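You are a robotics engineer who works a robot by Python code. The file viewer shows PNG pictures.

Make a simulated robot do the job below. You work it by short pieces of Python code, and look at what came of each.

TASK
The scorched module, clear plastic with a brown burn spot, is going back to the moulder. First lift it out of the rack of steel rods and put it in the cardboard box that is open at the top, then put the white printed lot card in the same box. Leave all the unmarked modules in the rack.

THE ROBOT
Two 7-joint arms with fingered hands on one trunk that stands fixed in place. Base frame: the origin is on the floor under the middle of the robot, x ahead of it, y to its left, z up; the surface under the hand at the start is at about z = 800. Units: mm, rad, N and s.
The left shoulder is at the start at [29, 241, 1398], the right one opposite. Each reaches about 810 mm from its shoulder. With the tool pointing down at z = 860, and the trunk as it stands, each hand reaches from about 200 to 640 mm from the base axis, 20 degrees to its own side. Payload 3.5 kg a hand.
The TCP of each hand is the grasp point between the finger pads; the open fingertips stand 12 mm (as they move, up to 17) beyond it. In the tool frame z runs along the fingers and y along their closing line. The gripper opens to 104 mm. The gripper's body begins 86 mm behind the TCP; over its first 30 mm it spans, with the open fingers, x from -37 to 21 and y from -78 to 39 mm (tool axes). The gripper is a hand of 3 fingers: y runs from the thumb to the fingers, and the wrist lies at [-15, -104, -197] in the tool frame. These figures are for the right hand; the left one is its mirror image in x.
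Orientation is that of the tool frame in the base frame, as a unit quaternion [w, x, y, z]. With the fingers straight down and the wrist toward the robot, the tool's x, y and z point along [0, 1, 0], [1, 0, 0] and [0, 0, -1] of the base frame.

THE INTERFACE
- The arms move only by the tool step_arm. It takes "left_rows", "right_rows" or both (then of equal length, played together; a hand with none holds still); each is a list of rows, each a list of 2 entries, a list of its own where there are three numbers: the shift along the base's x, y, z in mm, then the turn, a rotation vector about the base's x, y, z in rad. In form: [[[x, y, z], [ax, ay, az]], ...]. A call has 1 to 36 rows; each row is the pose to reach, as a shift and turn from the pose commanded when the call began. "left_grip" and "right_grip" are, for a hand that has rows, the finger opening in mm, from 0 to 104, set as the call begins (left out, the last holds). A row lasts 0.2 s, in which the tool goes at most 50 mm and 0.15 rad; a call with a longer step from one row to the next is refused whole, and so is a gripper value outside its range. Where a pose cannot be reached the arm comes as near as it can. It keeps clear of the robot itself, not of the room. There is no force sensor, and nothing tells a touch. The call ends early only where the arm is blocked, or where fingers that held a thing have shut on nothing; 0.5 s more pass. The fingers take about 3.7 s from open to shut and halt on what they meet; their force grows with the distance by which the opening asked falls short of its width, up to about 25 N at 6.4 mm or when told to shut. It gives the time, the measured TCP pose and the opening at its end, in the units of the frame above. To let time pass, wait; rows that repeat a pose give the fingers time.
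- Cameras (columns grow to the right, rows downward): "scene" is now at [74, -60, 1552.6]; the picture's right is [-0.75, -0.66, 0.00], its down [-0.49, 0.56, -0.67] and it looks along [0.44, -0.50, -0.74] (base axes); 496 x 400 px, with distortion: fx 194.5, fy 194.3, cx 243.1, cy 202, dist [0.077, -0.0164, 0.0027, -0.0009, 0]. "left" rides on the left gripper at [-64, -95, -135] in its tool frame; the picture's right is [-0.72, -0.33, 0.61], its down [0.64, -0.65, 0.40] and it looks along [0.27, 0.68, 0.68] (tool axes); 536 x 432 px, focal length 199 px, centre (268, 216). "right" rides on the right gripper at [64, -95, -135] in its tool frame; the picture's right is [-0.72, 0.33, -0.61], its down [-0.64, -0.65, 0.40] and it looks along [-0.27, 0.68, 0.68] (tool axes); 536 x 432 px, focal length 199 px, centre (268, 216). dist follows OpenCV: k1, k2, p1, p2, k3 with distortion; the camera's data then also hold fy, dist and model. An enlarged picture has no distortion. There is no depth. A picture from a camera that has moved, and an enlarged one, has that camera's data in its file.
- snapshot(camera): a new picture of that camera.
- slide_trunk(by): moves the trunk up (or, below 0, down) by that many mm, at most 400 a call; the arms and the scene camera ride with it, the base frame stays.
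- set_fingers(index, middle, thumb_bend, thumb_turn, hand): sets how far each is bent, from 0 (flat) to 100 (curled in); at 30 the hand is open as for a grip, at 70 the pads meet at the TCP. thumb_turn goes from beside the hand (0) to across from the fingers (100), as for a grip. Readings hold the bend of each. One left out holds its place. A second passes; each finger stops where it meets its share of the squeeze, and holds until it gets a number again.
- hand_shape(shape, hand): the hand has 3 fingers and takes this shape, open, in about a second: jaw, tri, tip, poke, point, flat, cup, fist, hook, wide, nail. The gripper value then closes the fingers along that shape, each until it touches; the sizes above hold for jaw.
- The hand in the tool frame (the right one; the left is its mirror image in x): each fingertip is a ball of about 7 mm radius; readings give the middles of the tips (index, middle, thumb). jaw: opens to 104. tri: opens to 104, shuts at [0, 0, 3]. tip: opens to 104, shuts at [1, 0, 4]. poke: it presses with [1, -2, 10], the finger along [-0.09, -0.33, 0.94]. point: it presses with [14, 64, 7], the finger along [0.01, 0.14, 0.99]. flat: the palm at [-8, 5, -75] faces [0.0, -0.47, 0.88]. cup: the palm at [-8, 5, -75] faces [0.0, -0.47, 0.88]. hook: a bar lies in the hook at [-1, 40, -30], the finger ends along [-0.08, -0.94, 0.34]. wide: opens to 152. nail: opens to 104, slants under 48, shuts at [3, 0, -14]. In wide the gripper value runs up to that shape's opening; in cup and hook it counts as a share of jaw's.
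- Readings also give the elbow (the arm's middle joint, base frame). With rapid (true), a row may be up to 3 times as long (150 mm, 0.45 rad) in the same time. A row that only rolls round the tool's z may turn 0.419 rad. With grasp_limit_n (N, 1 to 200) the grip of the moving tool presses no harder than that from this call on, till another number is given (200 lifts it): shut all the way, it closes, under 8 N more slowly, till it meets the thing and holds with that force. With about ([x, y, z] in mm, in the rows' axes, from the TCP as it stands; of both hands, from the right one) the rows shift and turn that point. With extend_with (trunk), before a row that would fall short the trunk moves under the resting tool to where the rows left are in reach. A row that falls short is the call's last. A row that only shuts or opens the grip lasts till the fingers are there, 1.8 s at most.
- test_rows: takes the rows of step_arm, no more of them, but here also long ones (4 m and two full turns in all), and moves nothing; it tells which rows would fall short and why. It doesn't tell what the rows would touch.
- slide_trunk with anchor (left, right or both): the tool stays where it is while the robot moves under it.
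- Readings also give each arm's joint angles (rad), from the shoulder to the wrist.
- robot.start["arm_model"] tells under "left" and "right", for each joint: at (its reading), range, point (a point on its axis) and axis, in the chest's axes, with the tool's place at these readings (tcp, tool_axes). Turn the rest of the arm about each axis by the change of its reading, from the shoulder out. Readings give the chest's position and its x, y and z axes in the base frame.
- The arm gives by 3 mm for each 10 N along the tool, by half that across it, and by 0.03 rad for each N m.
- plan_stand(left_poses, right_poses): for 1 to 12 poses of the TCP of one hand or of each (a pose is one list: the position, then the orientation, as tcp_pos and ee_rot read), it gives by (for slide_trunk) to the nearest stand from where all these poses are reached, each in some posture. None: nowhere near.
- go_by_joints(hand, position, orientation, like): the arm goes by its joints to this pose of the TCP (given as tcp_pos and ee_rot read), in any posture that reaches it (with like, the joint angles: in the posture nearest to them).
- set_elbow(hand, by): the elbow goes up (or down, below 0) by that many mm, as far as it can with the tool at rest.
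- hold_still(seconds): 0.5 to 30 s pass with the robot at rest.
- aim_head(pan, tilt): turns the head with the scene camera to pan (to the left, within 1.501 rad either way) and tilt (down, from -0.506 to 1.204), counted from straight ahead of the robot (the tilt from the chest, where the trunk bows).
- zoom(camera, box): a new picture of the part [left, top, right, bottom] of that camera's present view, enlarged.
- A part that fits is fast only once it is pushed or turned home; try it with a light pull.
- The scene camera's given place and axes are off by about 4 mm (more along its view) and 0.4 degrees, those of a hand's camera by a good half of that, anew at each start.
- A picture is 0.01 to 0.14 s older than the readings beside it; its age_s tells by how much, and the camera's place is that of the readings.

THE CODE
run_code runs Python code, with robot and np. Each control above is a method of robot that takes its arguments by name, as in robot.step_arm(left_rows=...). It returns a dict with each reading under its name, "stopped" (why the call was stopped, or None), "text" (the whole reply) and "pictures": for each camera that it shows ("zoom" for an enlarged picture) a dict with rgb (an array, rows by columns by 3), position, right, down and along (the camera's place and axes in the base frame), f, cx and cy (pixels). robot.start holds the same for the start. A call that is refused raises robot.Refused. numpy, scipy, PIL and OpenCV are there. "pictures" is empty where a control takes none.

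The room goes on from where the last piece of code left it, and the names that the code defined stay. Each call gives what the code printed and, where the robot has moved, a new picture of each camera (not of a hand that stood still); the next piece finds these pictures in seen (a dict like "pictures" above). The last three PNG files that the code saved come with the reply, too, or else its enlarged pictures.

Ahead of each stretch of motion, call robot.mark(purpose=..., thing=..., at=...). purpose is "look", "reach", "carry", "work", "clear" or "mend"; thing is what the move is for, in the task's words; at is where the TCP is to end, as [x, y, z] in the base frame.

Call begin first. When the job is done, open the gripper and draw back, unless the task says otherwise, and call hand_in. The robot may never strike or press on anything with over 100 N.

Request:
begin()

```text
The code runs in /workdir/runs/start0.
t: 0.0
left_tcp_pos: [557.9, 239.7, 1377.4]
left_ee_rot: [0.0, 0.707, 0.707, 0.0]
left_opening: 103.7
left_shape: jaw
left_bend: [30.0, 30.0, 30.0, 97.0]
left_fingertips: [[-5.9, 56.9, 3.0], [11.3, 59.3, 4.3], [-0.5, -59.1, 2.2]]
left_joint angles: [1.468, 0.567, -0.723, 1.52, 0.897, -1.833, 0.579]
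left_elbow: [293.3, 385.5, 1388.4]
right_tcp_pos: [390.2, -428.4, 1377.4]
right_ee_rot: [0.0, 0.707, 0.707, 0.001]
right_opening: 103.6
right_shape: jaw
right_bend: [30.0, 30.0, 30.0, 97.0]
right_fingertips: [[5.7, 58.2, 3.5], [-10.7, 59.4, 3.8], [0.2, -59.2, 1.8]]
right_joint angles: [0.171, 1.738, 0.347, 1.96, 1.649, -1.37, 0.45]
right_elbow: [49.3, -536.0, 1459.5]
trunk travel left (down, up): [-493.0, 261.0]
chest position: [8.3, 0.3, 1398.8]
chest axes: [[0.9997, 0.0, -0.0247], [0.0, 1.0, 0.0], [0.0247, 0.0, 0.9997]]
head pan, tilt: [-0.852, 0.836]
at 0 s; pictures: scene, right, left
```

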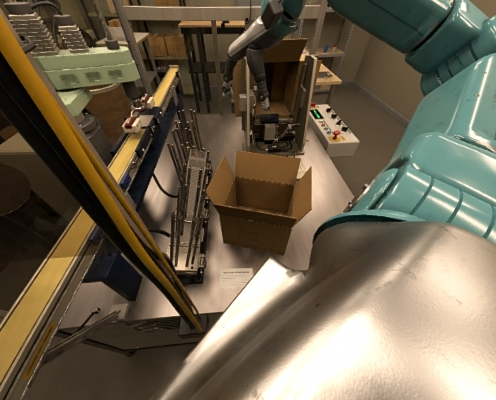

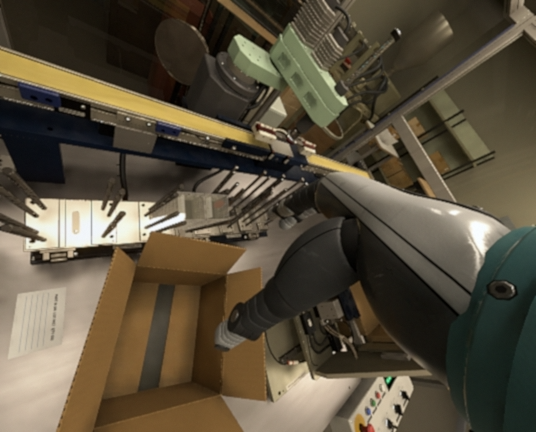

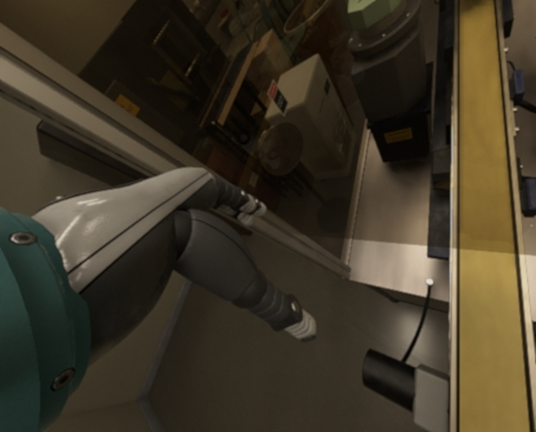

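```python
from PIL import Image
import json
print(robot.start.keys())
for k,v in robot.start['pictures'].items():
    print(k,{a:b for a,b in v.items() if a!='rgb'})
print(robot.start['arm_model'])
z1=robot.zoom(camera='scene',box=[140,100,320,300])
z2=robot.zoom(camera='scene',box=[160,130,240,220])
z3=robot.zoom(camera='right',box=[130,150,290,270])
print(z1['text'])
for z in (z1,z2,z3): print({a:(b if a!='rgb' else b.shape) for a,b in z['pictures']['zoom'].items()})
```

```text
dict_keys(['stopped', 'text', 't', 'left_tcp_pos', 'left_ee_rot', 'left_opening', 'left_shape', 'left_bend', 'left_fingertips', 'left_joint angles', 'left_elbow', 'right_tcp_pos', 'right_ee_rot', 'right_opening', 'right_shape', 'right_bend', 'right_fingertips', 'right_joint angles', 'right_elbow', 'trunk travel left (down, up)', 'chest position', 'chest axes', 'head pan, tilt', 'pictures', 'arm_model'])
scene {'position': array([  74. ,  -60. , 1552.6]), 'right': array([-0.7528, -0.6583,  0.    ]), 'down': array([-0.4883,  0.5583, -0.6707]), 'along': array([ 0.4415, -0.5049, -0.7417]), 'f': 194.5, 'cx': 243.1, 'cy': 202.0, 'fy': 194.3, 'dist': array([ 0.077 , -0.0164,  0.0027, -0.0009,  0.    ]), 'model': 'radial', 'age_s': 0.103}
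right {'position': array([ 295.4, -361.9, 1512.4]), 'right': array([ 0.3273, -0.719 ,  0.6131]), 'down': array([-0.6528, -0.6411, -0.4034]), 'along': array([ 0.6832, -0.2682, -0.6792]), 'f': 198.9, 'cx': 268.0, 'cy': 216.0, 'age_s': 0.129}
left {'position': array([ 464.8,  175.4, 1513.5]), 'right': array([-0.3264, -0.72  , -0.6124]), 'down': array([-0.6533,  0.6401, -0.4043]), 'along': array([ 0.6832,  0.2681, -0.6793]), 'f': 198.9, 'cx': 268.0, 'cy': 216.0, 'age_s': 0.12}
{'left': {'at': [1.4673, 0.56776, -0.72169, 1.52018, 0.89658, -1.83207, 0.5798], 'range': [[-1.15192, 2.96706], [-0.40143, 2.56563], [-2.56563, 2.56563], [0.03491, 2.51327], [-2.86234, 2.86234], [-2.00713, 2.00713], [-3.00197, 3.00197]], 'point': [[20.0, 173.5, 0.0], [20.0, 240.5, 0.0], [95.9, 289.2, -7.9], [285.3, 386.7, -5.9], [350.9, 355.8, 53.4], [440.4, 255.7, 186.7], [474.5, 255.6, 143.6]], 'axis': [[0.0, -1.0, 0.0], [0.1034, 0.0, 0.9946], [-0.8386, -0.5378, 0.0871], [0.3332, -0.6329, -0.6989], [-0.4729, 0.5291, -0.7046], [-0.4292, -0.8367, -0.3402], [-0.6212, 0.0001, 0.7836]], 'slides': [False, False, False, False, False, False, False], 'tcp': [549.6, 240.5, -7.9], 'tool_axes': [[0.0, 1.0, -0.0001], [0.9997, 0.0, 0.0246], [0.0246, -0.0001, -0.9997]]}, 'right': {'at': [0.17174, 1.73835, 0.34732, 1.9607, 1.64934, -1.37026, 0.45064], 'range': [[-1.15192, 2.96706], [-0.40143, 2.56563], [-2.56563, 2.56563], [0.03491, 2.51327], [-2.86234, 2.86234], [-2.00713, 2.00713], [-3.00197, 3.00197]], 'point': [[20.0, -173.5, 0.0], [20.0, -240.5, 0.0], [17.4, -329.7, 14.9], [36.4, -536.3, 63.7], [117.7, -523.8, 108.3], [271.9, -442.9, 182.5], [306.1, -442.9, 139.4]], 'axis': [[0.0, -1.0, 0.0], [-0.9853, 0.0, -0.171], [-0.0285, -0.986, 0.1643], [-0.4938, 0.1568, 0.8553], [0.8147, 0.4273, 0.392], [0.3418, -0.9, 0.2706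], [0.6214, 0.0004, -0.7835]], 'slides': [False, False, False, False, False, False, False], 'tcp': [381.2, -427.7, -12.1], 'tool_axes': [[-0.0005, 1.0, 0.0001], [0.9997, 0.0005, 0.0247], [0.0247, 0.0001, -0.9997]]}}
2.01 times; it has an f, cx and cy of its own
{'position': array([  74. ,  -60. , 1552.6]), 'right': array([-0.7528, -0.6583,  0.    ]), 'down': array([-0.4883,  0.5583, -0.6707]), 'along': array([ 0.4415, -0.5049, -0.7417]), 'f': 390.2, 'cx': 272.9, 'cy': 201.6, 'age_s': 0.103, 'rgb': (394, 496, 3)}
{'position': array([  74. ,  -60. , 1552.6]), 'right': array([-0.7528, -0.6583,  0.    ]), 'down': array([-0.4883,  0.5583, -0.6707]), 'along': array([ 0.4415, -0.5049, -0.7417]), 'f': 855.8, 'cx': 434.7, 'cy': 314.8, 'age_s': 0.103, 'rgb': (394, 496, 3)}
{'position': array([ 295.4, -361.9, 1512.4]), 'right': array([ 0.3273, -0.719 ,  0.6131]), 'down': array([-0.6528, -0.6411, -0.4034]), 'along': array([ 0.6832, -0.2682, -0.6792]), 'f': 666.4, 'cx': 462.3, 'cy': 236.1, 'age_s': 0.129, 'rgb': (432, 536, 3)}
at 0 s; pictures: 002_zoom.png, 003_zoom.png, 004_zoom.png
```

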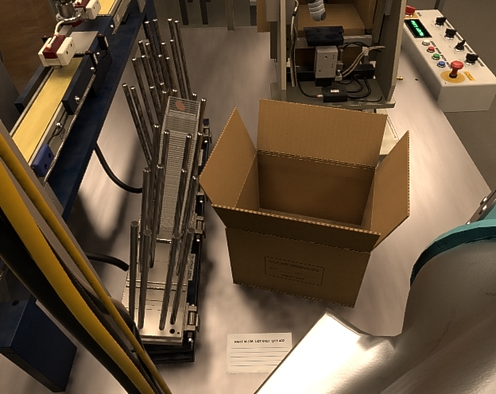

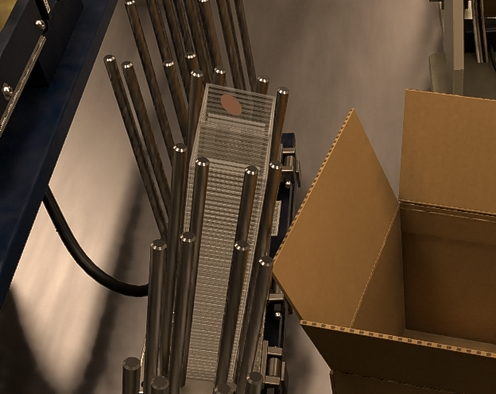

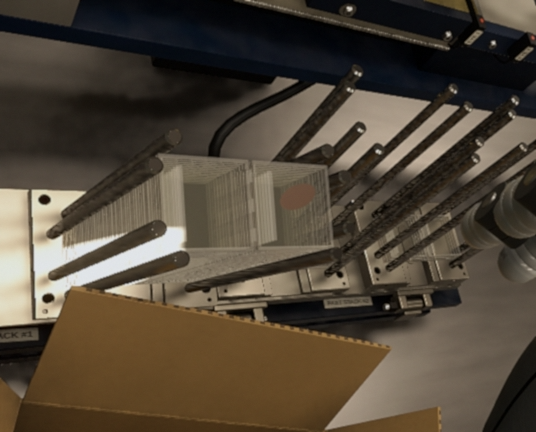

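```python
def save(z,name,s=2):
    p=z['pictures']['zoom'] if 'pictures' in z else z
    im=Image.fromarray(p['rgb']); im=im.resize((im.width*s,im.height*s),Image.LANCZOS); im.save(name); return p
A=save(robot.zoom(camera='scene',box=[172,138,222,188]),'a.png')
B=save(robot.zoom(camera='right',box=[160,175,250,247]),'b.png')
for z in (A,B): print({a:(b if a!='rgb' else b.shape) for a,b in z.items()})
```

```text
{'position': array([  74. ,  -60. , 1552.6]), 'right': array([-0.7528, -0.6583,  0.    ]), 'down': array([-0.4883,  0.5583, -0.6707]), 'along': array([ 0.4415, -0.5049, -0.7417]), 'f': 1542.4, 'cx': 609.6, 'cy': 505.0, 'age_s': 0.103, 'rgb': (394, 496, 3)}
{'position': array([ 295.4, -361.9, 1512.4]), 'right': array([ 0.3273, -0.719 ,  0.6131]), 'down': array([-0.6528, -0.6411, -0.4034]), 'along': array([ 0.6832, -0.2682, -0.6792]), 'f': 1184.7, 'cx': 643.2, 'cy': 245.8, 'age_s': 0.129, 'rgb': (432, 536, 3)}
at 0 s; pictures: a.png, b.png
```

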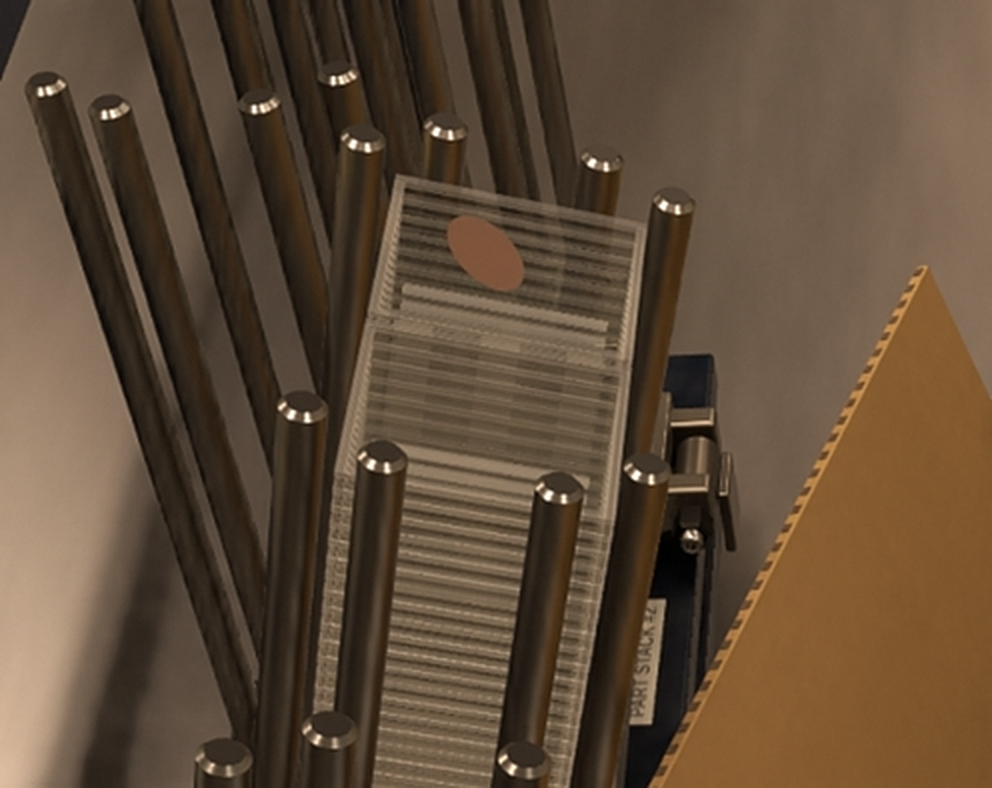

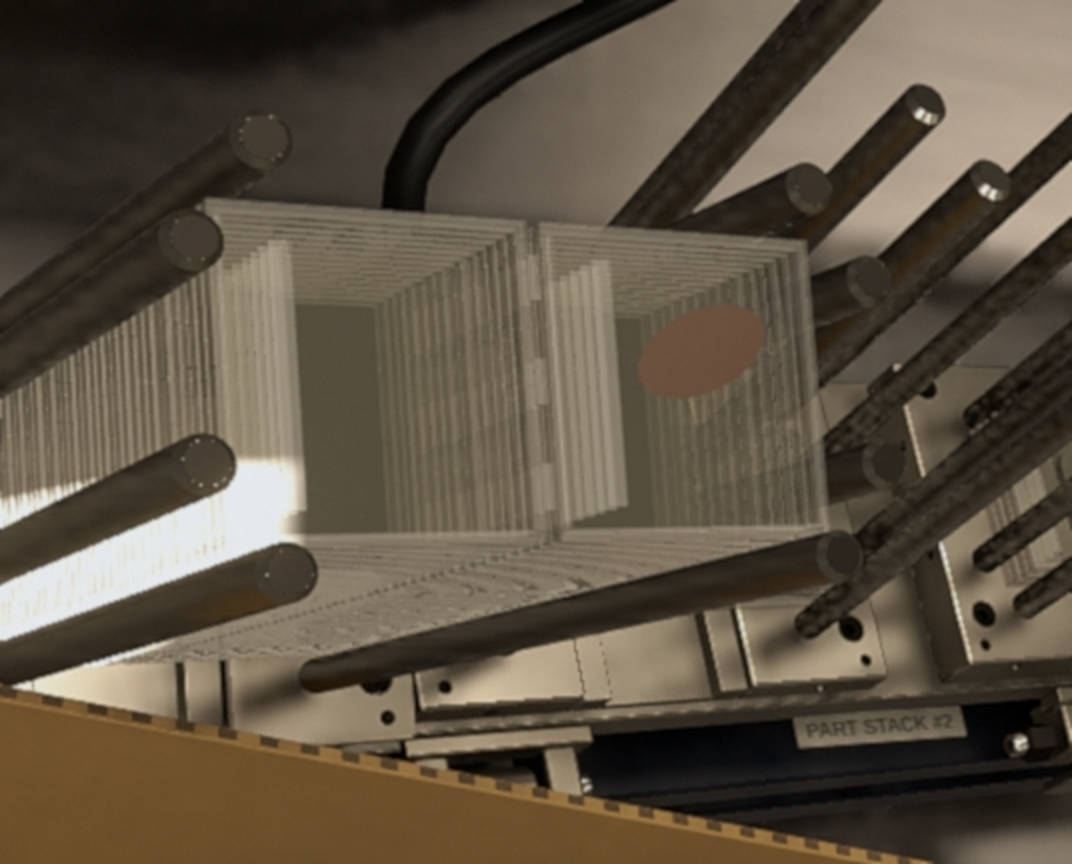

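```python
np.set_printoptions(precision=1,suppress=True)
def ray(p,uv,s=2):
    u=(uv[0]+.5)/s-.5; v=(uv[1]+.5)/s-.5
    d=p['along']+p['right']*(u-p['cx'])/p['f']+p['down']*(v-p['cy'])/p['f']
    return np.array(p['position'],float),d/np.linalg.norm(d)
def tri(*rs):
    M=np.zeros((3,3));b=np.zeros(3)
    for o,d in rs:
        P=np.eye(3)-np.outer(d,d);M+=P;b+=P@o
    x=np.linalg.solve(M,b)
    return x,[round(float(np.linalg.norm(np.cross(x-o,d))),1) for o,d in rs]
def onz(p,uv,z,s=2):
    o,d=ray(p,uv,s);return o+d*(z-o[2])/d[2]
def proj(p,x,s=2):
    d=np.array(x)-p['position'];z=d@p['along']
    return ((np.array([p['cx']+p['f']*(d@p['right'])/z,p['cy']+p['f']*(d@p['down'])/z]))+.5)*s-.5
ra=[(301,405),(381,455),(559,487),(646,467),(362,137),(444,126),(601,159),(673,200)]
rb=[(260,138),(190,239),(205,463),(287,572),(808,188),(866,281),(884,464),(839,553)]
rods=[]
for a,b in zip(ra,rb):
    x,e=tri(ray(A,a),ray(B,b));rods.append(x);print('rod',x,e)
for n,a,b in [('spot',(486,252),(701,352)),('farL',(396,175),(806,240)),('farR',(647,223),(828,530)),('nearL',(336,465),(204,199)),('hingeL',(367,318),(533,222)),('hingeR',(631,362),(548,540))]:
    print(n,*tri(ray(A,a),ray(B,b)))
```

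```text
rod [ 530.3 -310.7 1187.1] [0.0, 0.0]
rod [ 511.1 -314.1 1182.7] [0.2, 0.2]
rod [ 488.5 -337.6 1172.7] [0.3, 0.3]
rod [ 485.2 -356.7 1167.9] [0.5, 0.5]
rod [ 600.2 -379.7 1185.1] [0.4, 0.4]
rod [ 597.2 -398.8 1179.9] [0.2, 0.2]
rod [ 575.1 -422.9 1169.3] [0.2, 0.2]
rod [ 555.4 -426.  1165.7] [0.2, 0.2]
spot [ 569.2 -384.5 1167.2] [0.3, 0.3]
farL [ 601.4 -386.4 1172.2] [0.7, 0.7]
farR [ 563.4 -423.5 1157.7] [0.6, 0.6]
nearL [ 522.2 -310.3 1176.9] [0.1, 0.1]
hingeL [ 563.1 -348.3 1172.4] [0.5, 0.5]
hingeR [ 523.4 -384.7 1159.9] [0.2, 0.2]
at 0 s; pictures: none, as the robot has not moved
```

```python
rods=np.array(rods)
c=rods.mean(0);U,S,Vt=np.linalg.svd(rods-c)
np.set_printoptions(precision=3,suppress=True)
print(c,S,Vt)
A2=save(robot.zoom(camera='scene',box=[183,146,210,172]),'a.png')
B2=save(robot.zoom(camera='right',box=[180,205,215,233]),'b.png')
B3=save(robot.zoom(camera='right',box=[200,190,240,226]),'c.png')
for z in (A2,B2,B3): print(z['f'],z['cx'],z['cy'])
```

```text
[ 542.898 -368.324 1176.287] [156.153  75.424   0.747] [[ 0.708 -0.705 -0.025]
 [ 0.681  0.673  0.289]
 [-0.187 -0.222  0.957]]
2959.2 950.9 847.8
3046.3 1347.7 170.1
2387.0 844.0 312.0
at 0 s; pictures: a.png, b.png, c.png
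```

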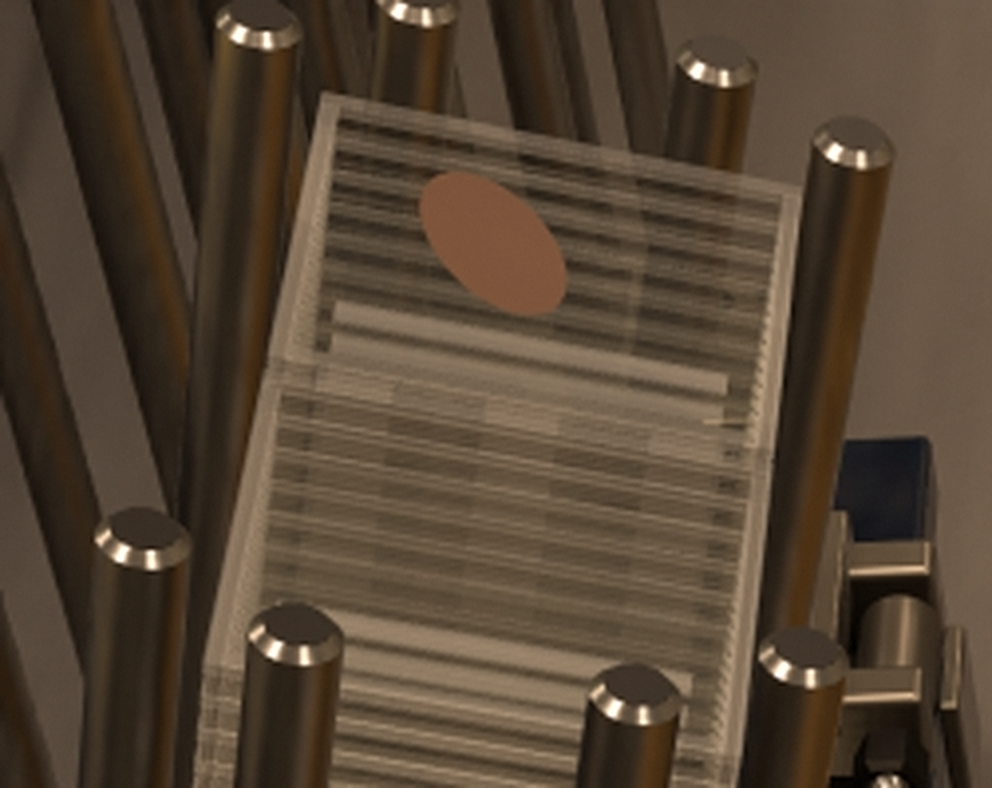

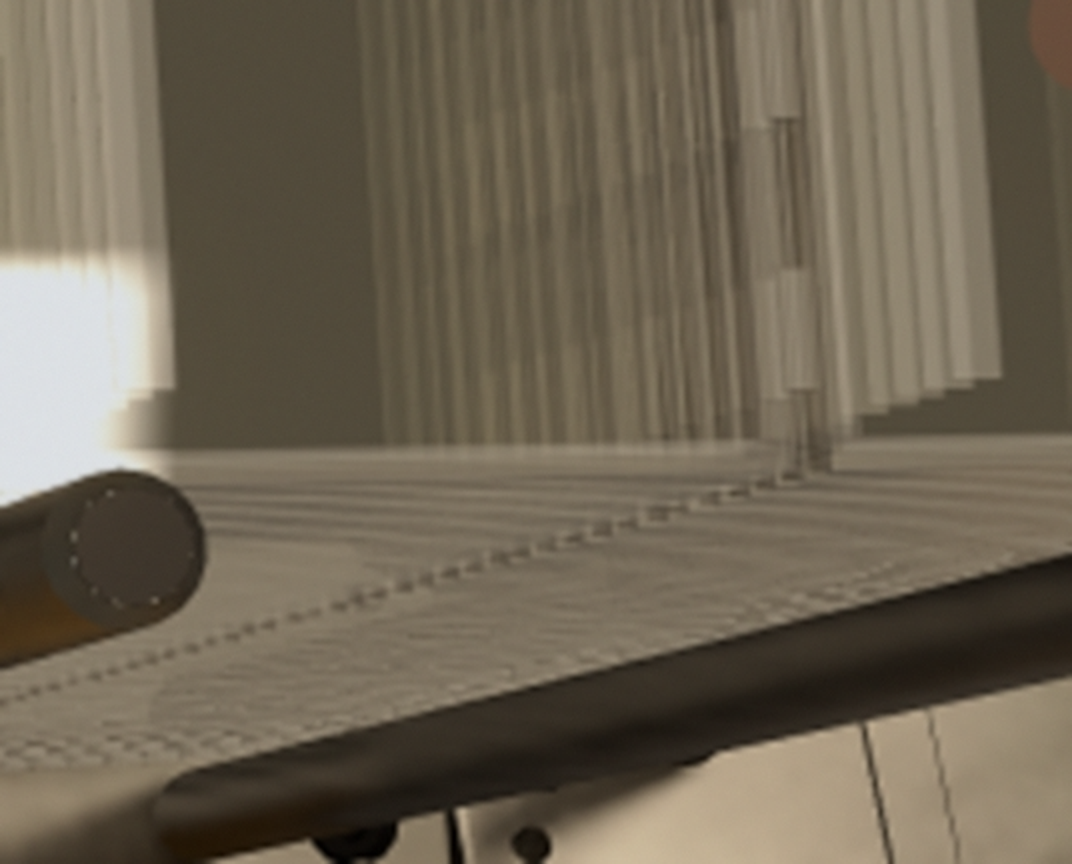

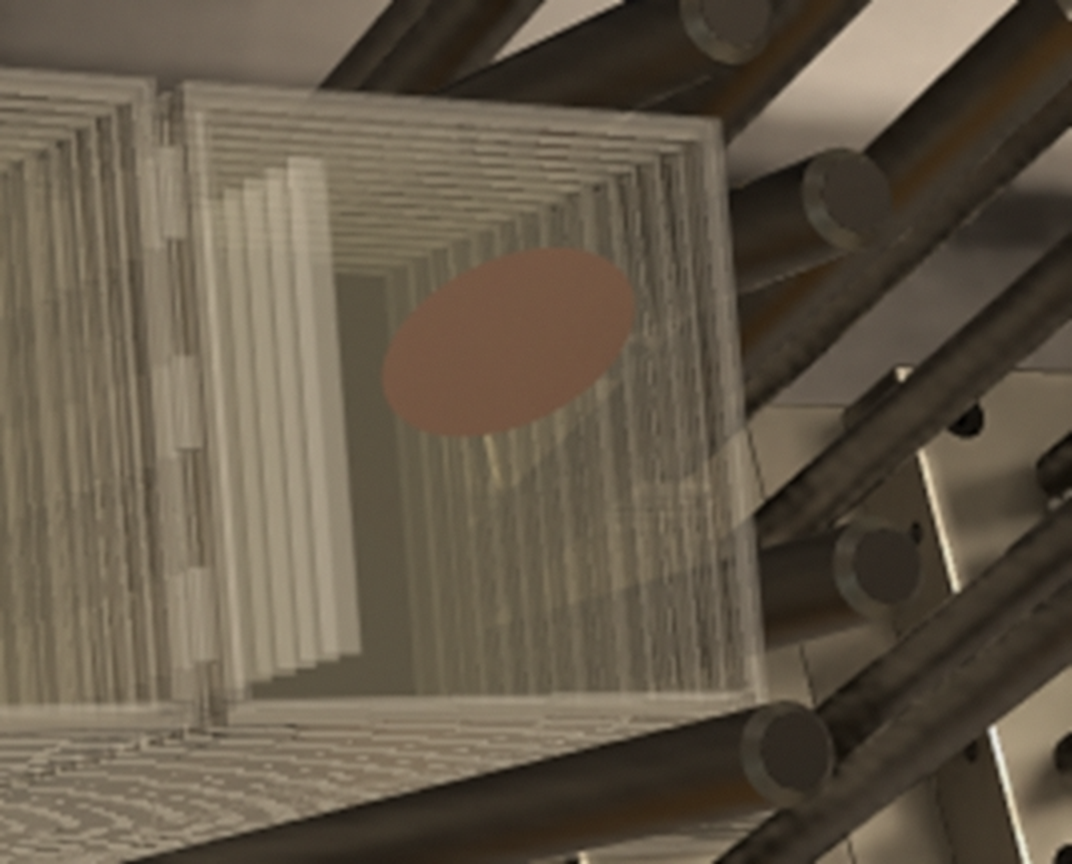

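```python
Lx,Wy,Nz=Vt[0],Vt[1],Vt[2]
RK=np.array([Lx,Wy,Nz]);print(np.linalg.det(RK))
def rk(x): return RK@(np.array(x)-c)
np.set_printoptions(precision=1,suppress=True)
for n,a,b in [('spot',(493,243),(509,342)),('farL',(323,92),(722,119)),('farR',(803,186),(766,699)),('strip far R',(728,375),(361,651)),('strip far L',(336,301),(323,159)),('strip2 far L',(332,333),(302,169)),('strip2 far R',(724,407),(339,657))]:
    x,e=tri(ray(A2,a),ray(B3,b));print(n,x,e,rk(x))
for r in rods: print(rk(r))
C1=save(robot.zoom(camera='scene',box=[195,245,275,330]),'a.png')
C2=save(robot.zoom(camera='right',box=[0,275,110,375]),'b.png')
C3=save(robot.zoom(camera='right',box=[0,170,330,432]),'c.png')
```

```text
0.9999999999999997
spot [ 569.8 -384.6 1166.6] [0.3, 0.3] [ 30.8   4.6 -10.7]
farL [ 601.6 -386.7 1172.1] [0.7, 0.7] [ 54.6  26.4 -10.9]
farR [ 563.9 -423.7 1157.4] [0.7, 0.7] [ 54.4 -28.4  -9.7]
strip far R [ 539.5 -391.7 1159. ] [0.1, 0.1] [ 14.5 -23.1 -10.7]
strip far L [ 568.4 -362.1 1171.3] [0.3, 0.3] [ 13.7  20.1 -10.9]
strip2 far L [ 569.4 -361.3 1167. ] [0.3, 0.3] [ 14.1  20.1 -15.4]
strip2 far R [ 540.4 -391.  1154.7] [0.2, 0.2] [ 14.8 -23.2 -15.2]
[-49.8  33.3  -0.1]
[-60.9  16.7  -0. ]
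[-60.1 -17.3  -0.1]
[-48.8 -33.9   0.2]
[48.4 33.9  0.2]
[59.9 17.5  0.1]
[ 61.5 -16.8  -0.6]
[ 49.8 -33.4   0.3]
at 0 s; pictures: a.png, b.png, c.png
```

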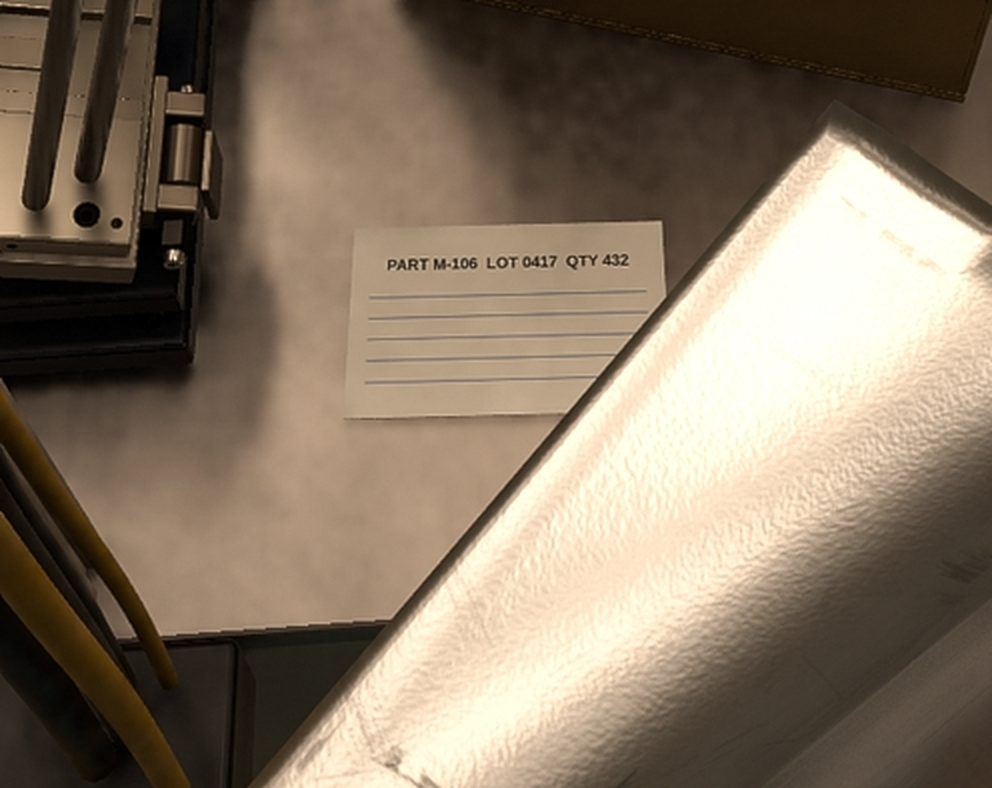

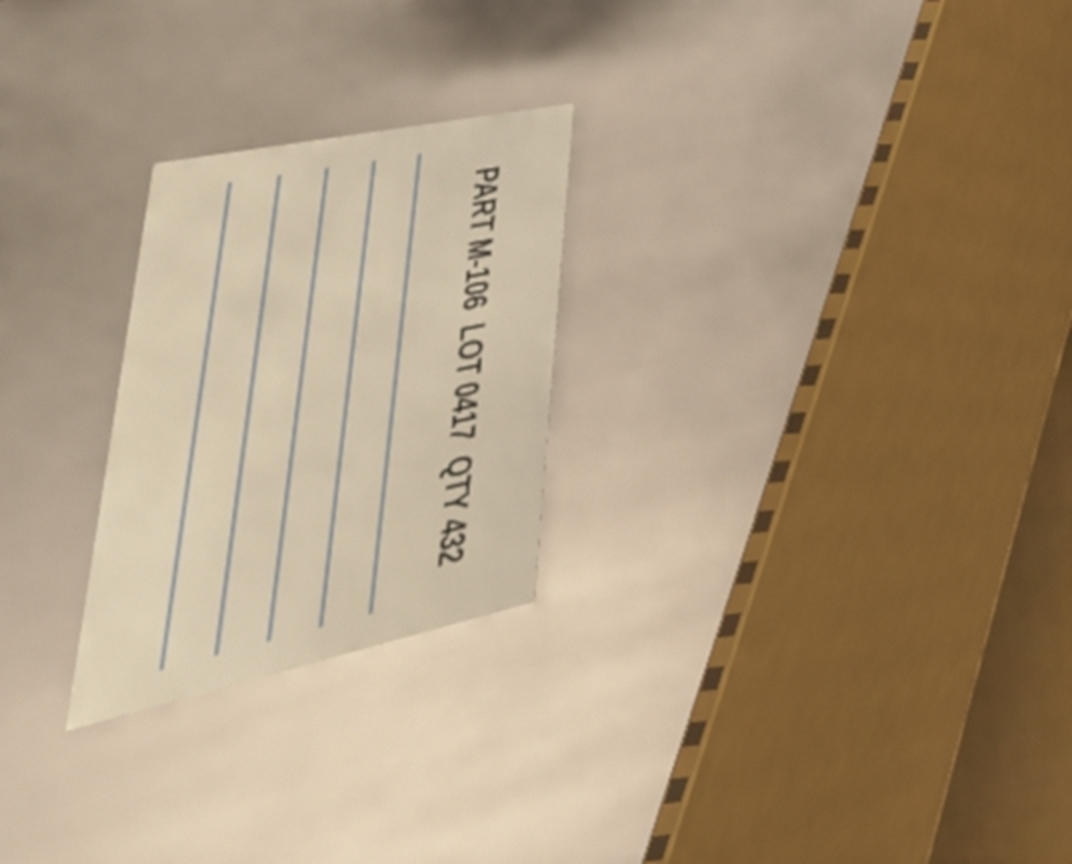

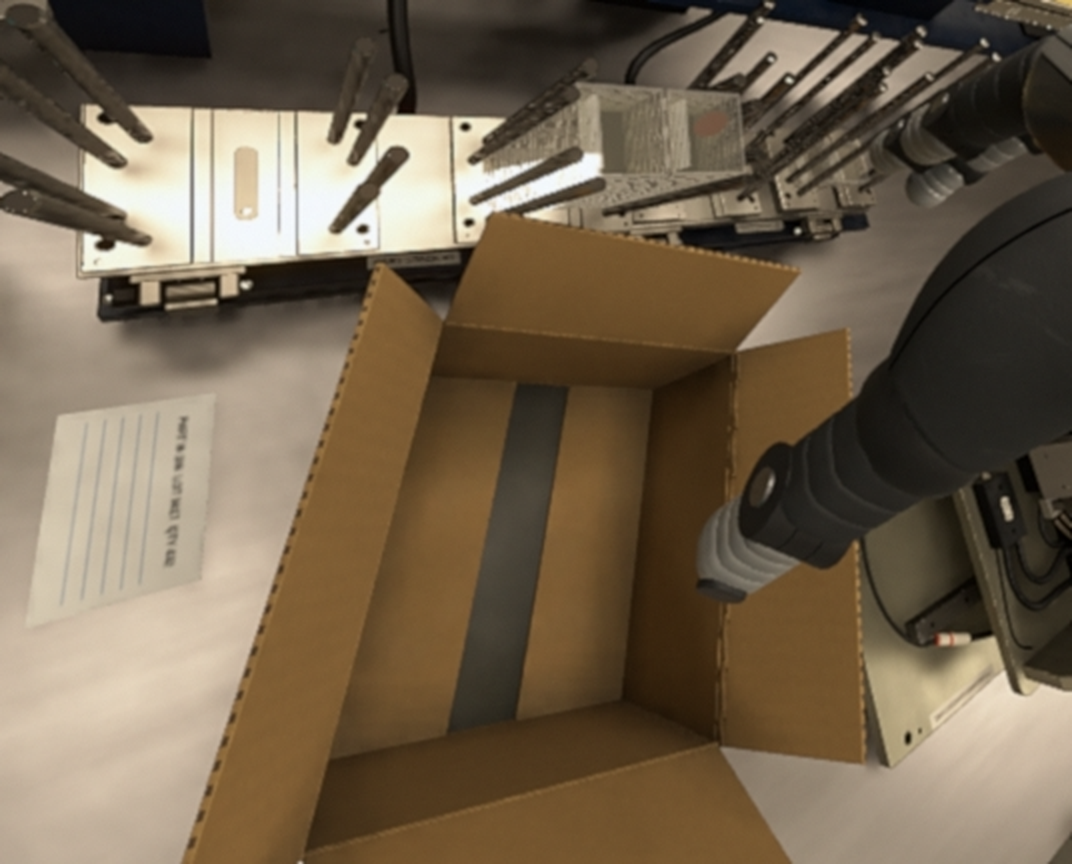

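```python
card=[]
for n,a,b in [('TL',(354,228),(573,103)),('TR',(662,220),(536,600)),('BL',(345,418),(154,163)),('line1 L',(370,297),(420,154)),('line5 L',(365,383),(230,183)),('line1 R',(647,290),(371,613))]:
    x,e=tri(ray(C1,a),ray(C2,b));print(n,x,e);card.append(x)
zt=np.mean([x[2] for x in card]);print(zt)
print('BR',onz(C2,(66,730),zt))
print('edge',onz(C1,(160,637),zt),onz(C1,(390,620),zt))
D1=save(robot.zoom(camera='scene',box=[195,135,325,265]),'a.png')
D2=save(robot.zoom(camera='scene',box=[60,200,280,400]),'b.png')
D3=save(robot.zoom(camera='scene',box=[215,263,255,293]),'c.png')
```

```text
TL [ 355.1 -246.2  799.3] [1.4, 1.4]
TR [ 261.6 -332.6  799.4] [1.5, 1.5]
BL [ 303.4 -190.6  800.6] [1.1, 1.1]
line1 L [ 329.6 -230.2  800. ] [1.3, 1.3]
line5 L [ 306.9 -205.3  799.7] [1.5, 1.5]
line1 R [ 247.3 -305.7  800.6] [1.6, 1.6]
799.9344507608712
BR [ 208.6 -277.2  799.9]
edge [300.  -93.6 799.9] [ 241.9 -151.7  799.9]
at 0 s; pictures: a.png, b.png, c.png
```

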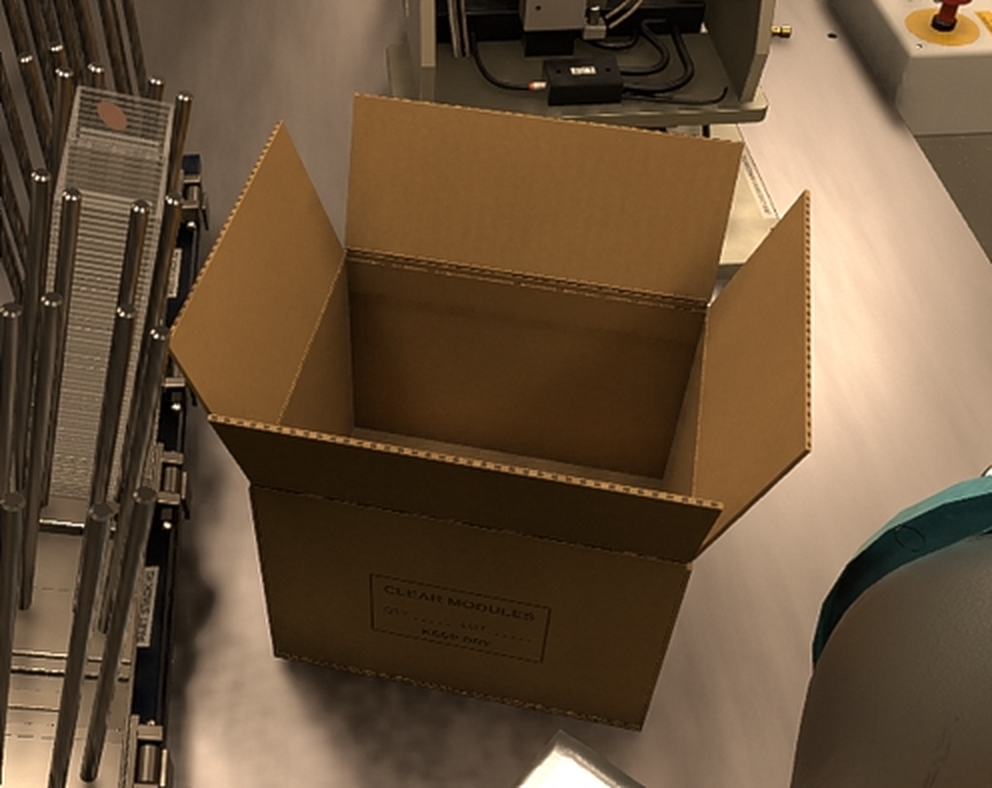

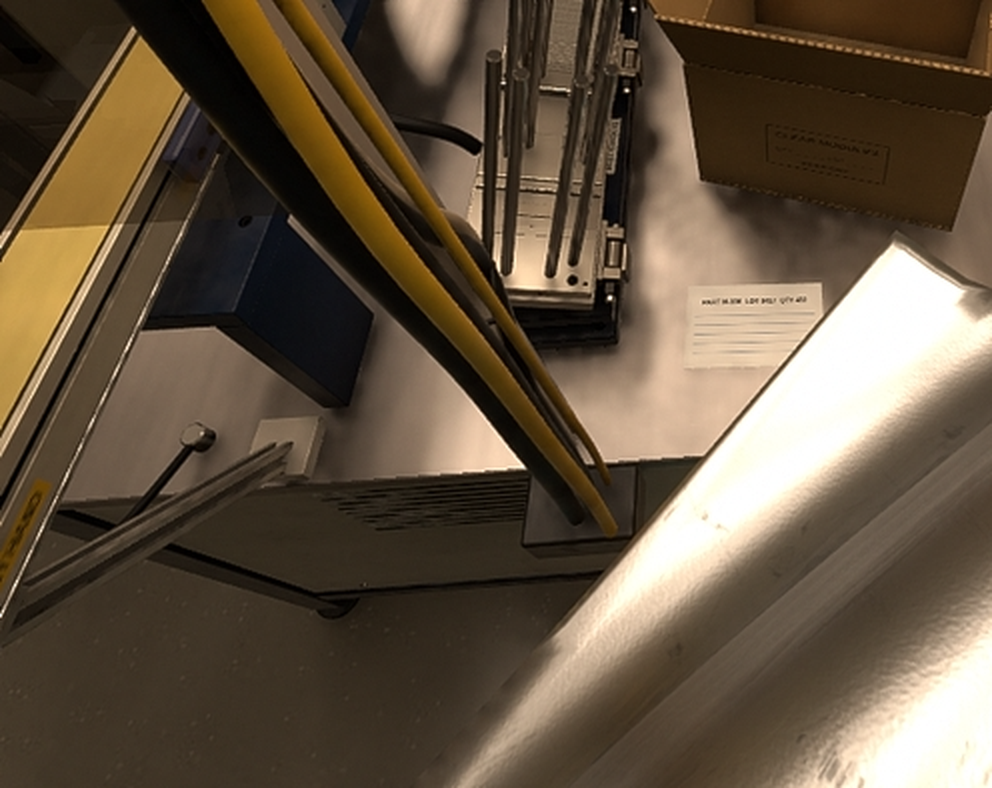

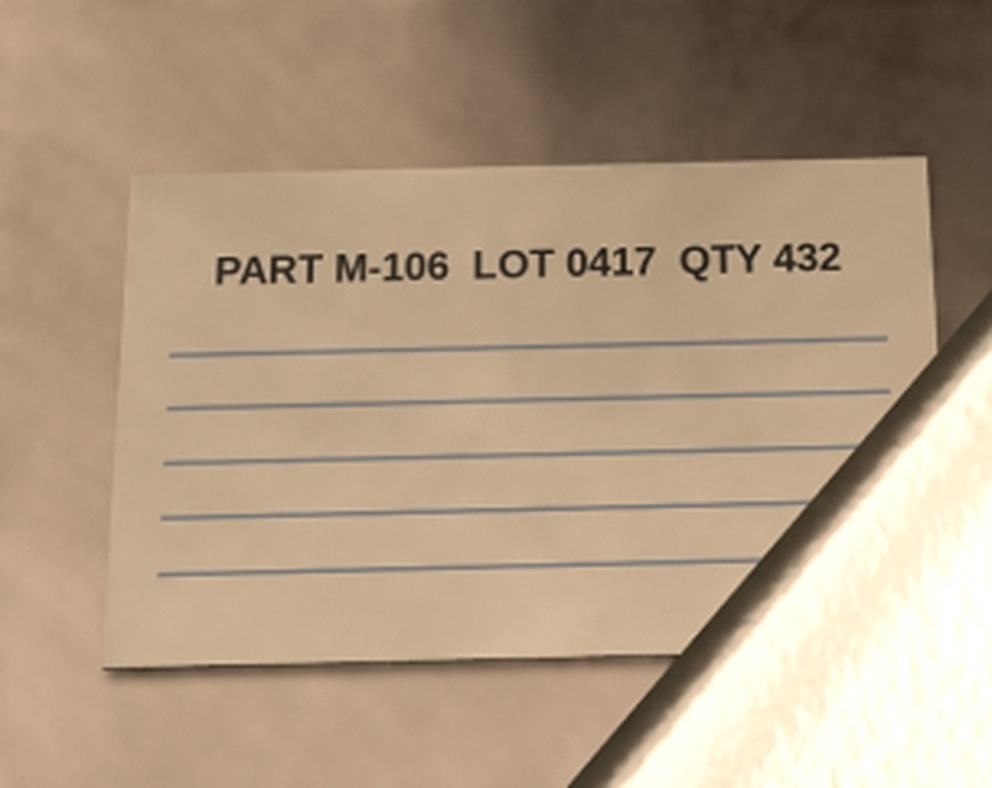

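```python
box={}
for n,a,b in [('rim farL',(346,250),(735,351)),('rim farR',(709,304),(719,745)),('rim nearL',(251,484),(444,322)),('rim nearR',(692,564),(301,858)),
  ('flapL far',(281,122),(800,269)),('flapL near',(169,338),(492,213)),('flapN L',(209,416),(380,264)),('flapF L',(355,95),(849,329)),('flapF R',(742,142),(864,763)),
  ('floor farL',(355,428),(652,389)),('floor farR',(663,478),(622,700))]:
    x,e=tri(ray(D1,a),ray(C3,b));print(n,x,e);box[n]=x
print('bottom nearL',onz(D1,(275,657),800),'nearR',onz(D1,(641,730),800))
print('flapN R',onz(D1,(722,506),box['flapN L'][2]))
print('flapR',onz(D1,(807,191),box['flapL far'][2]),onz(D1,(809,450),box['flapL far'][2]))
# near rack rods
for a,b in [((493,57),(22,20)),((611,68),(17,203))]:
    x,e=tri(ray(D2,a),ray(C3,b));print(x,e,rk(x))
print('rack foot',onz(C1,(192,362),800),onz(C3,(102,320),800))
# rod axis check
for k in (100,200,300,330): print(k,proj(B,rods[7]-k*Nz))
print('junction box',[onz(D2,p,770) for p in [(528,476),(635,464),(523,545),(632,538)]])
```

```text
rim farL [ 532.6 -531.2  995.3] [0.3, 0.3]
rim farR [ 304.9 -654.2  996.6] [2.2, 2.2]
rim nearL [ 431.6 -339.4  990.7] [1.5, 1.5]
rim nearR [ 200.2 -462.2  994.2] [1.6, 1.6]
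flapL far [ 571.4 -513.  1095.8] [0.7, 0.7]
flapL near [ 463.1 -322.2 1106.4] [0.5, 0.5]
flapN L [ 409.2 -300.9 1101.4] [0.9, 0.9]
flapF L [ 561.7 -576.8 1088.8] [0.7, 0.7]
flapF R [ 325.8 -692.  1099.9] [2.9, 2.9]
floor farL [ 534.9 -535.3  795.9] [0.2, 0.2]
floor farR [ 305.5 -657.4  802.5] [2.5, 2.5]
bottom nearL [ 428.1 -334.   800. ] nearR [ 199.  -459.1  800. ]
flapN R [ 183.8 -422.1 1101.4]
flapR [ 272.8 -675.6 1095.8] [ 170.6 -486.2 1095.8]
[ 388.8 -171.3 1189.7] [1.7, 1.7] [-248.4   31.6   -2.1]
[ 343.8 -217.1 1173.7] [1.7, 1.7] [-247.7  -34.5    1.2]
rack foot [ 365.  -165.4  800. ] [ 359.2 -157.8  800. ]
100 [579.7 602.5]
200 [385.3 638.8]
300 [234.2 667.1]
330 [195.2 674.4]
junction box [array([350.6, -45.6, 770. ]), array([ 288.8, -111.9,  770. ]), array([313. , -12.3, 770. ]), array([250. , -73.9, 770. ])]
at 0 s; pictures: none, as the robot has not moved
```

```python
np.set_printoptions(precision=3,suppress=True)
def pl(p,a,b): 
    n=np.cross(ray(p,a)[1],ray(p,b)[1]);return n/np.linalg.norm(n)
for (a0,a1),(b0,b1) in [(((646,467),(604,788)),((287,572),(0,655))),(((559,487),(526,740)),((205,463),(0,552))),(((381,455),(358,700)),((190,239),(0,367))),(((673,200),(645,420)),((839,553),(315,677)))]:
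    d=np.cross(pl(A,a0,a1),pl(B,b0,b1));d/=np.linalg.norm(d);d*=np.sign(d[2]);print(d,RK@d)
E1=save(robot.zoom(camera='scene',box=[130,90,260,300]),'a.png')
E2=save(robot.zoom(camera='scene',box=[0,0,496,400]),'b.png')
E3=save(robot.zoom(camera='scene',box=[205,20,305,120]),'c.png')
```

```text
[-0.047 -0.287  0.957] [0.145 0.052 0.988]
[-0.142 -0.216  0.966] [0.028 0.037 0.999]
[-0.183 -0.192  0.964] [-0.018  0.025  1.   ]
[-0.043 -0.288  0.957] [0.148 0.053 0.988]
at 0 s; pictures: a.png, b.png, c.png
```

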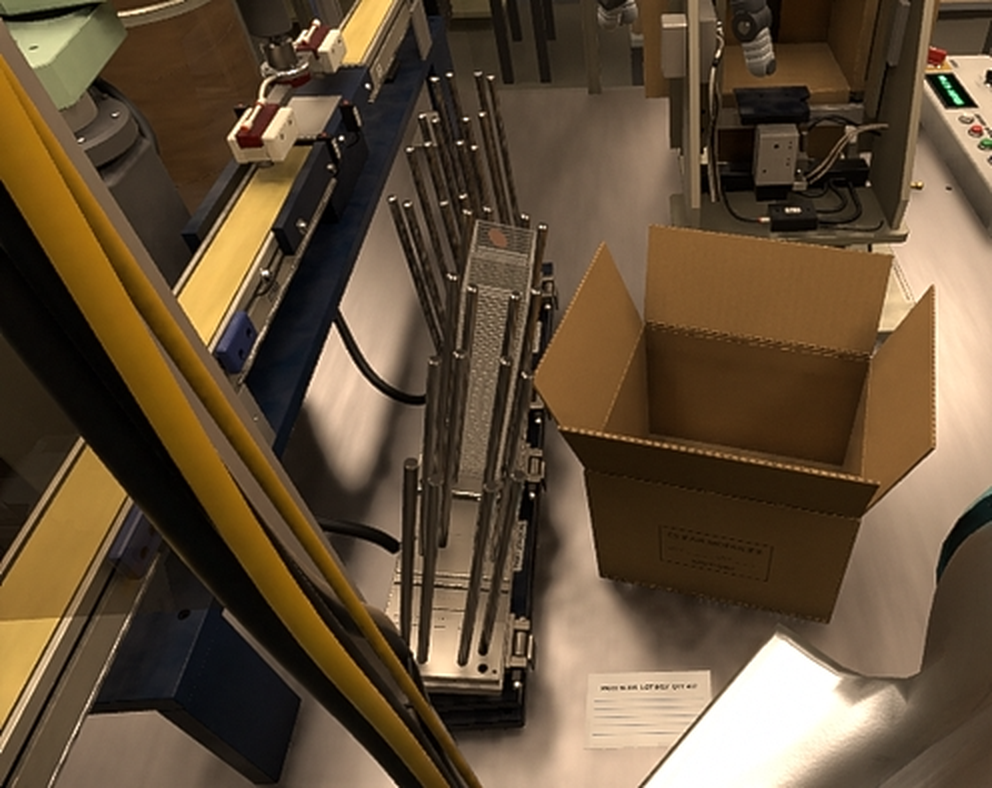

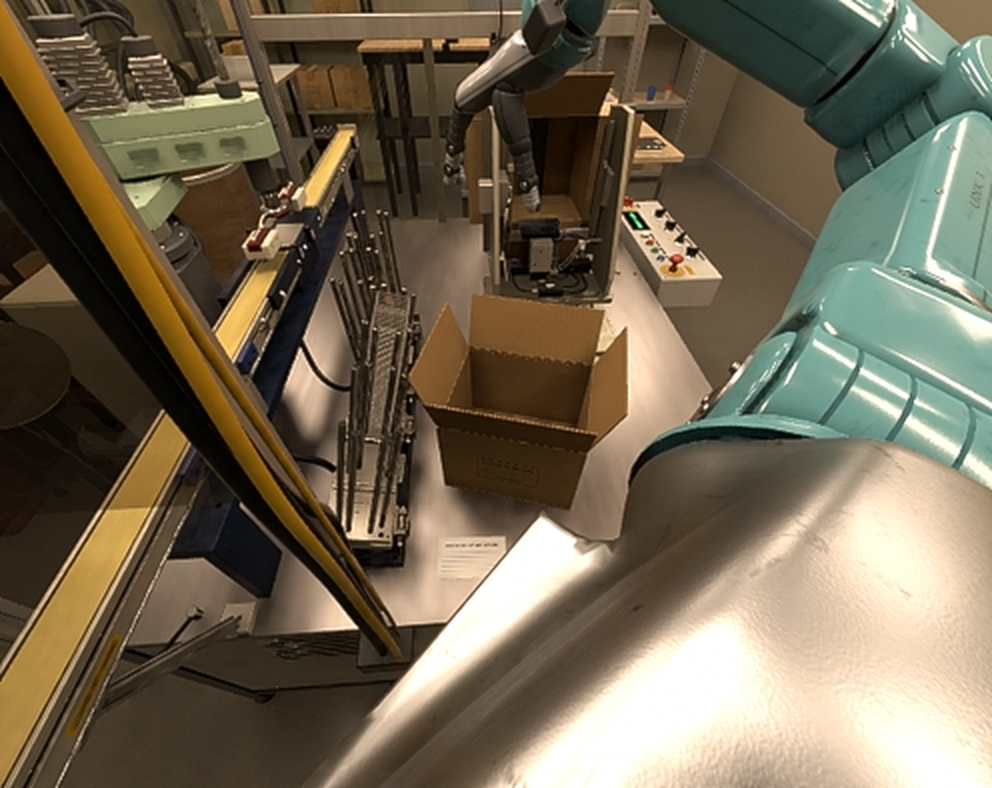

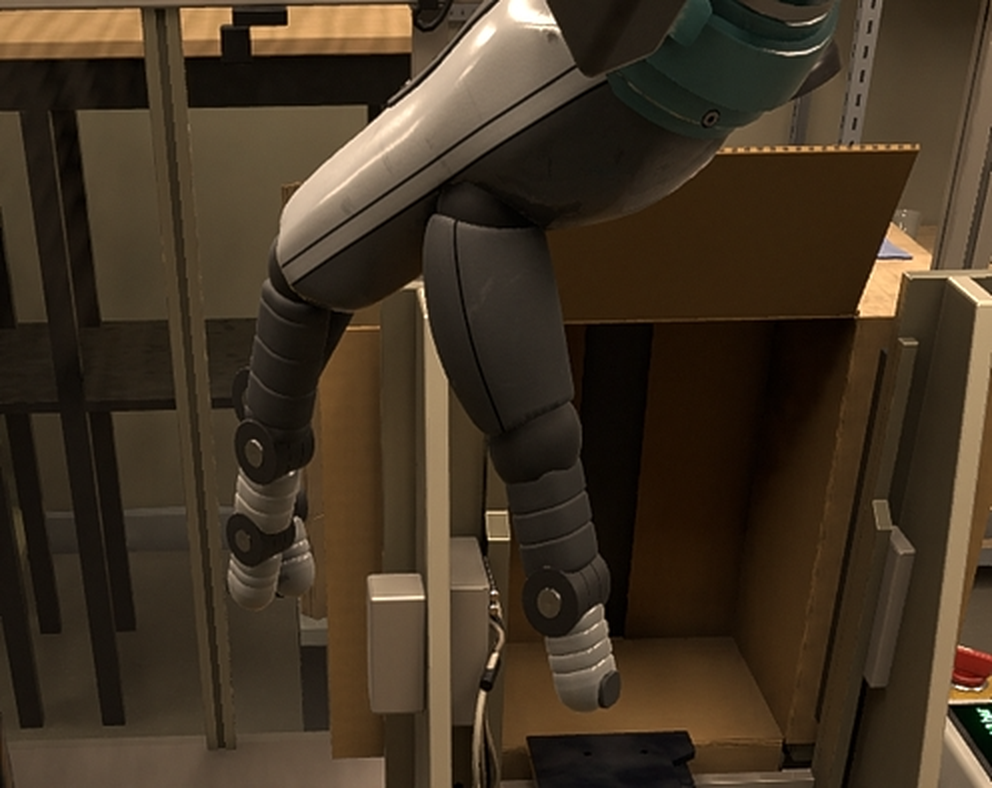

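```python
from scipy.spatial.transform import Rotation as Ro, Slerp
from scipy.interpolate import PchipInterpolator
def q2R(q): return Ro.from_quat([q[1],q[2],q[3],q[0]])
def R2q(R): q=R.as_quat(); return [float(q[3]),float(q[0]),float(q[1]),float(q[2])]
def frame(y,z):
    z=np.array(z,float);z/=np.linalg.norm(z);y=np.array(y,float);y=y-z*(y@z);y/=np.linalg.norm(y)
    return Ro.from_matrix(np.array([np.cross(y,z),y,z]).T)
st=robot.start
cmd={'p':np.array(st['right_tcp_pos'],float),'R':q2R(st['right_ee_rot'])}
def rows_for(wps,v=35,w=0.11,nmin=2,p0=None,R0=None):
    p0=cmd['p'] if p0 is None else p0; R0=cmd['R'] if R0 is None else R0
    P=np.array([p0]+[np.array(a,float) for a,b in wps]);Rs=Ro.concatenate([R0]+[b for a,b in wps])
    d=[max(np.linalg.norm(P[i+1]-P[i])/v,(Rs[i+1]*Rs[i].inv()).magnitude()/w,1e-3) for i in range(len(P)-1)]
    s=np.r_[0,np.cumsum(d)];f=PchipInterpolator(s,P);sl=Slerp(s,Rs)
    n=max(nmin,int(np.ceil(s[-1]))+2)
    wt=np.minimum(1,np.minimum(np.arange(1,n+1),np.arange(n,0,-1))/2.5)
    t=np.minimum(np.cumsum(wt)/wt.sum()*s[-1],s[-1])
    return [[(f(x)-p0).tolist(),(sl(x)*R0.inv()).as_rotvec().tolist()] for x in t]
def show(r):
    print('t',r['t'],'stopped',r['stopped'],'tcp',r['right_tcp_pos'],'rot',r['right_ee_rot'],'open',r['right_opening'],'\n tips',r['right_fingertips'],'bend',r['right_bend'],'\n q',r['right_joint angles'],'elbow',r['right_elbow'],'chest',r['chest position'])
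def go(wps,grip=None,v=35,w=0.11,nmin=2,extra=0,**kw):
    global last
    rows=rows_for(wps,v,w,nmin);rows+= [rows[-1]]*extra
    if grip is not None: kw['right_grip']=grip
    r=robot.step_arm(right_rows=rows,**kw);last=r
    cmd['p']=np.array(wps[-1][0],float);cmd['R']=wps[-1][1]
    show(r);print(' err',np.array(r['right_tcp_pos'])-cmd['p'],(q2R(r['right_ee_rot'])*cmd['R'].inv()).as_rotvec())
    if r['stopped'] or 'short' in r['text']: print(r['text'])
    return r
def test(wps,**k): print(robot.test_rows(right_rows=rows_for(wps,**k))['text'])
Rm=frame(Wy,-Nz)
mtop=c-0.3*Lx-1.0*Wy-10.7*Nz
pre=mtop+45*Nz
print(mtop,pre)
test([(pre+40*Nz+np.array([-15,-5,0]),Rm),(pre,Rm),(mtop+8*Nz,Rm)])
```

```text
[ 544.005 -366.409 1165.766] [ 535.591 -376.402 1208.828]
right hand would fall short: row 12 (row 12: joint 1, 5 at its end (1 is at the shoulder); short by 8.0 mm and 0.0 rad; another posture of the arm reaches the last pose; with extend_with the robot looks for a place from which the rows are in reach)
right fingertips at the last pose, as now bent (base frame): [[578.0, -324.0, 1187.0], [591.0, -335.0, 1186.0], [502.0, -407.0, 1154.0]]
at 0 s; pictures: scene
```

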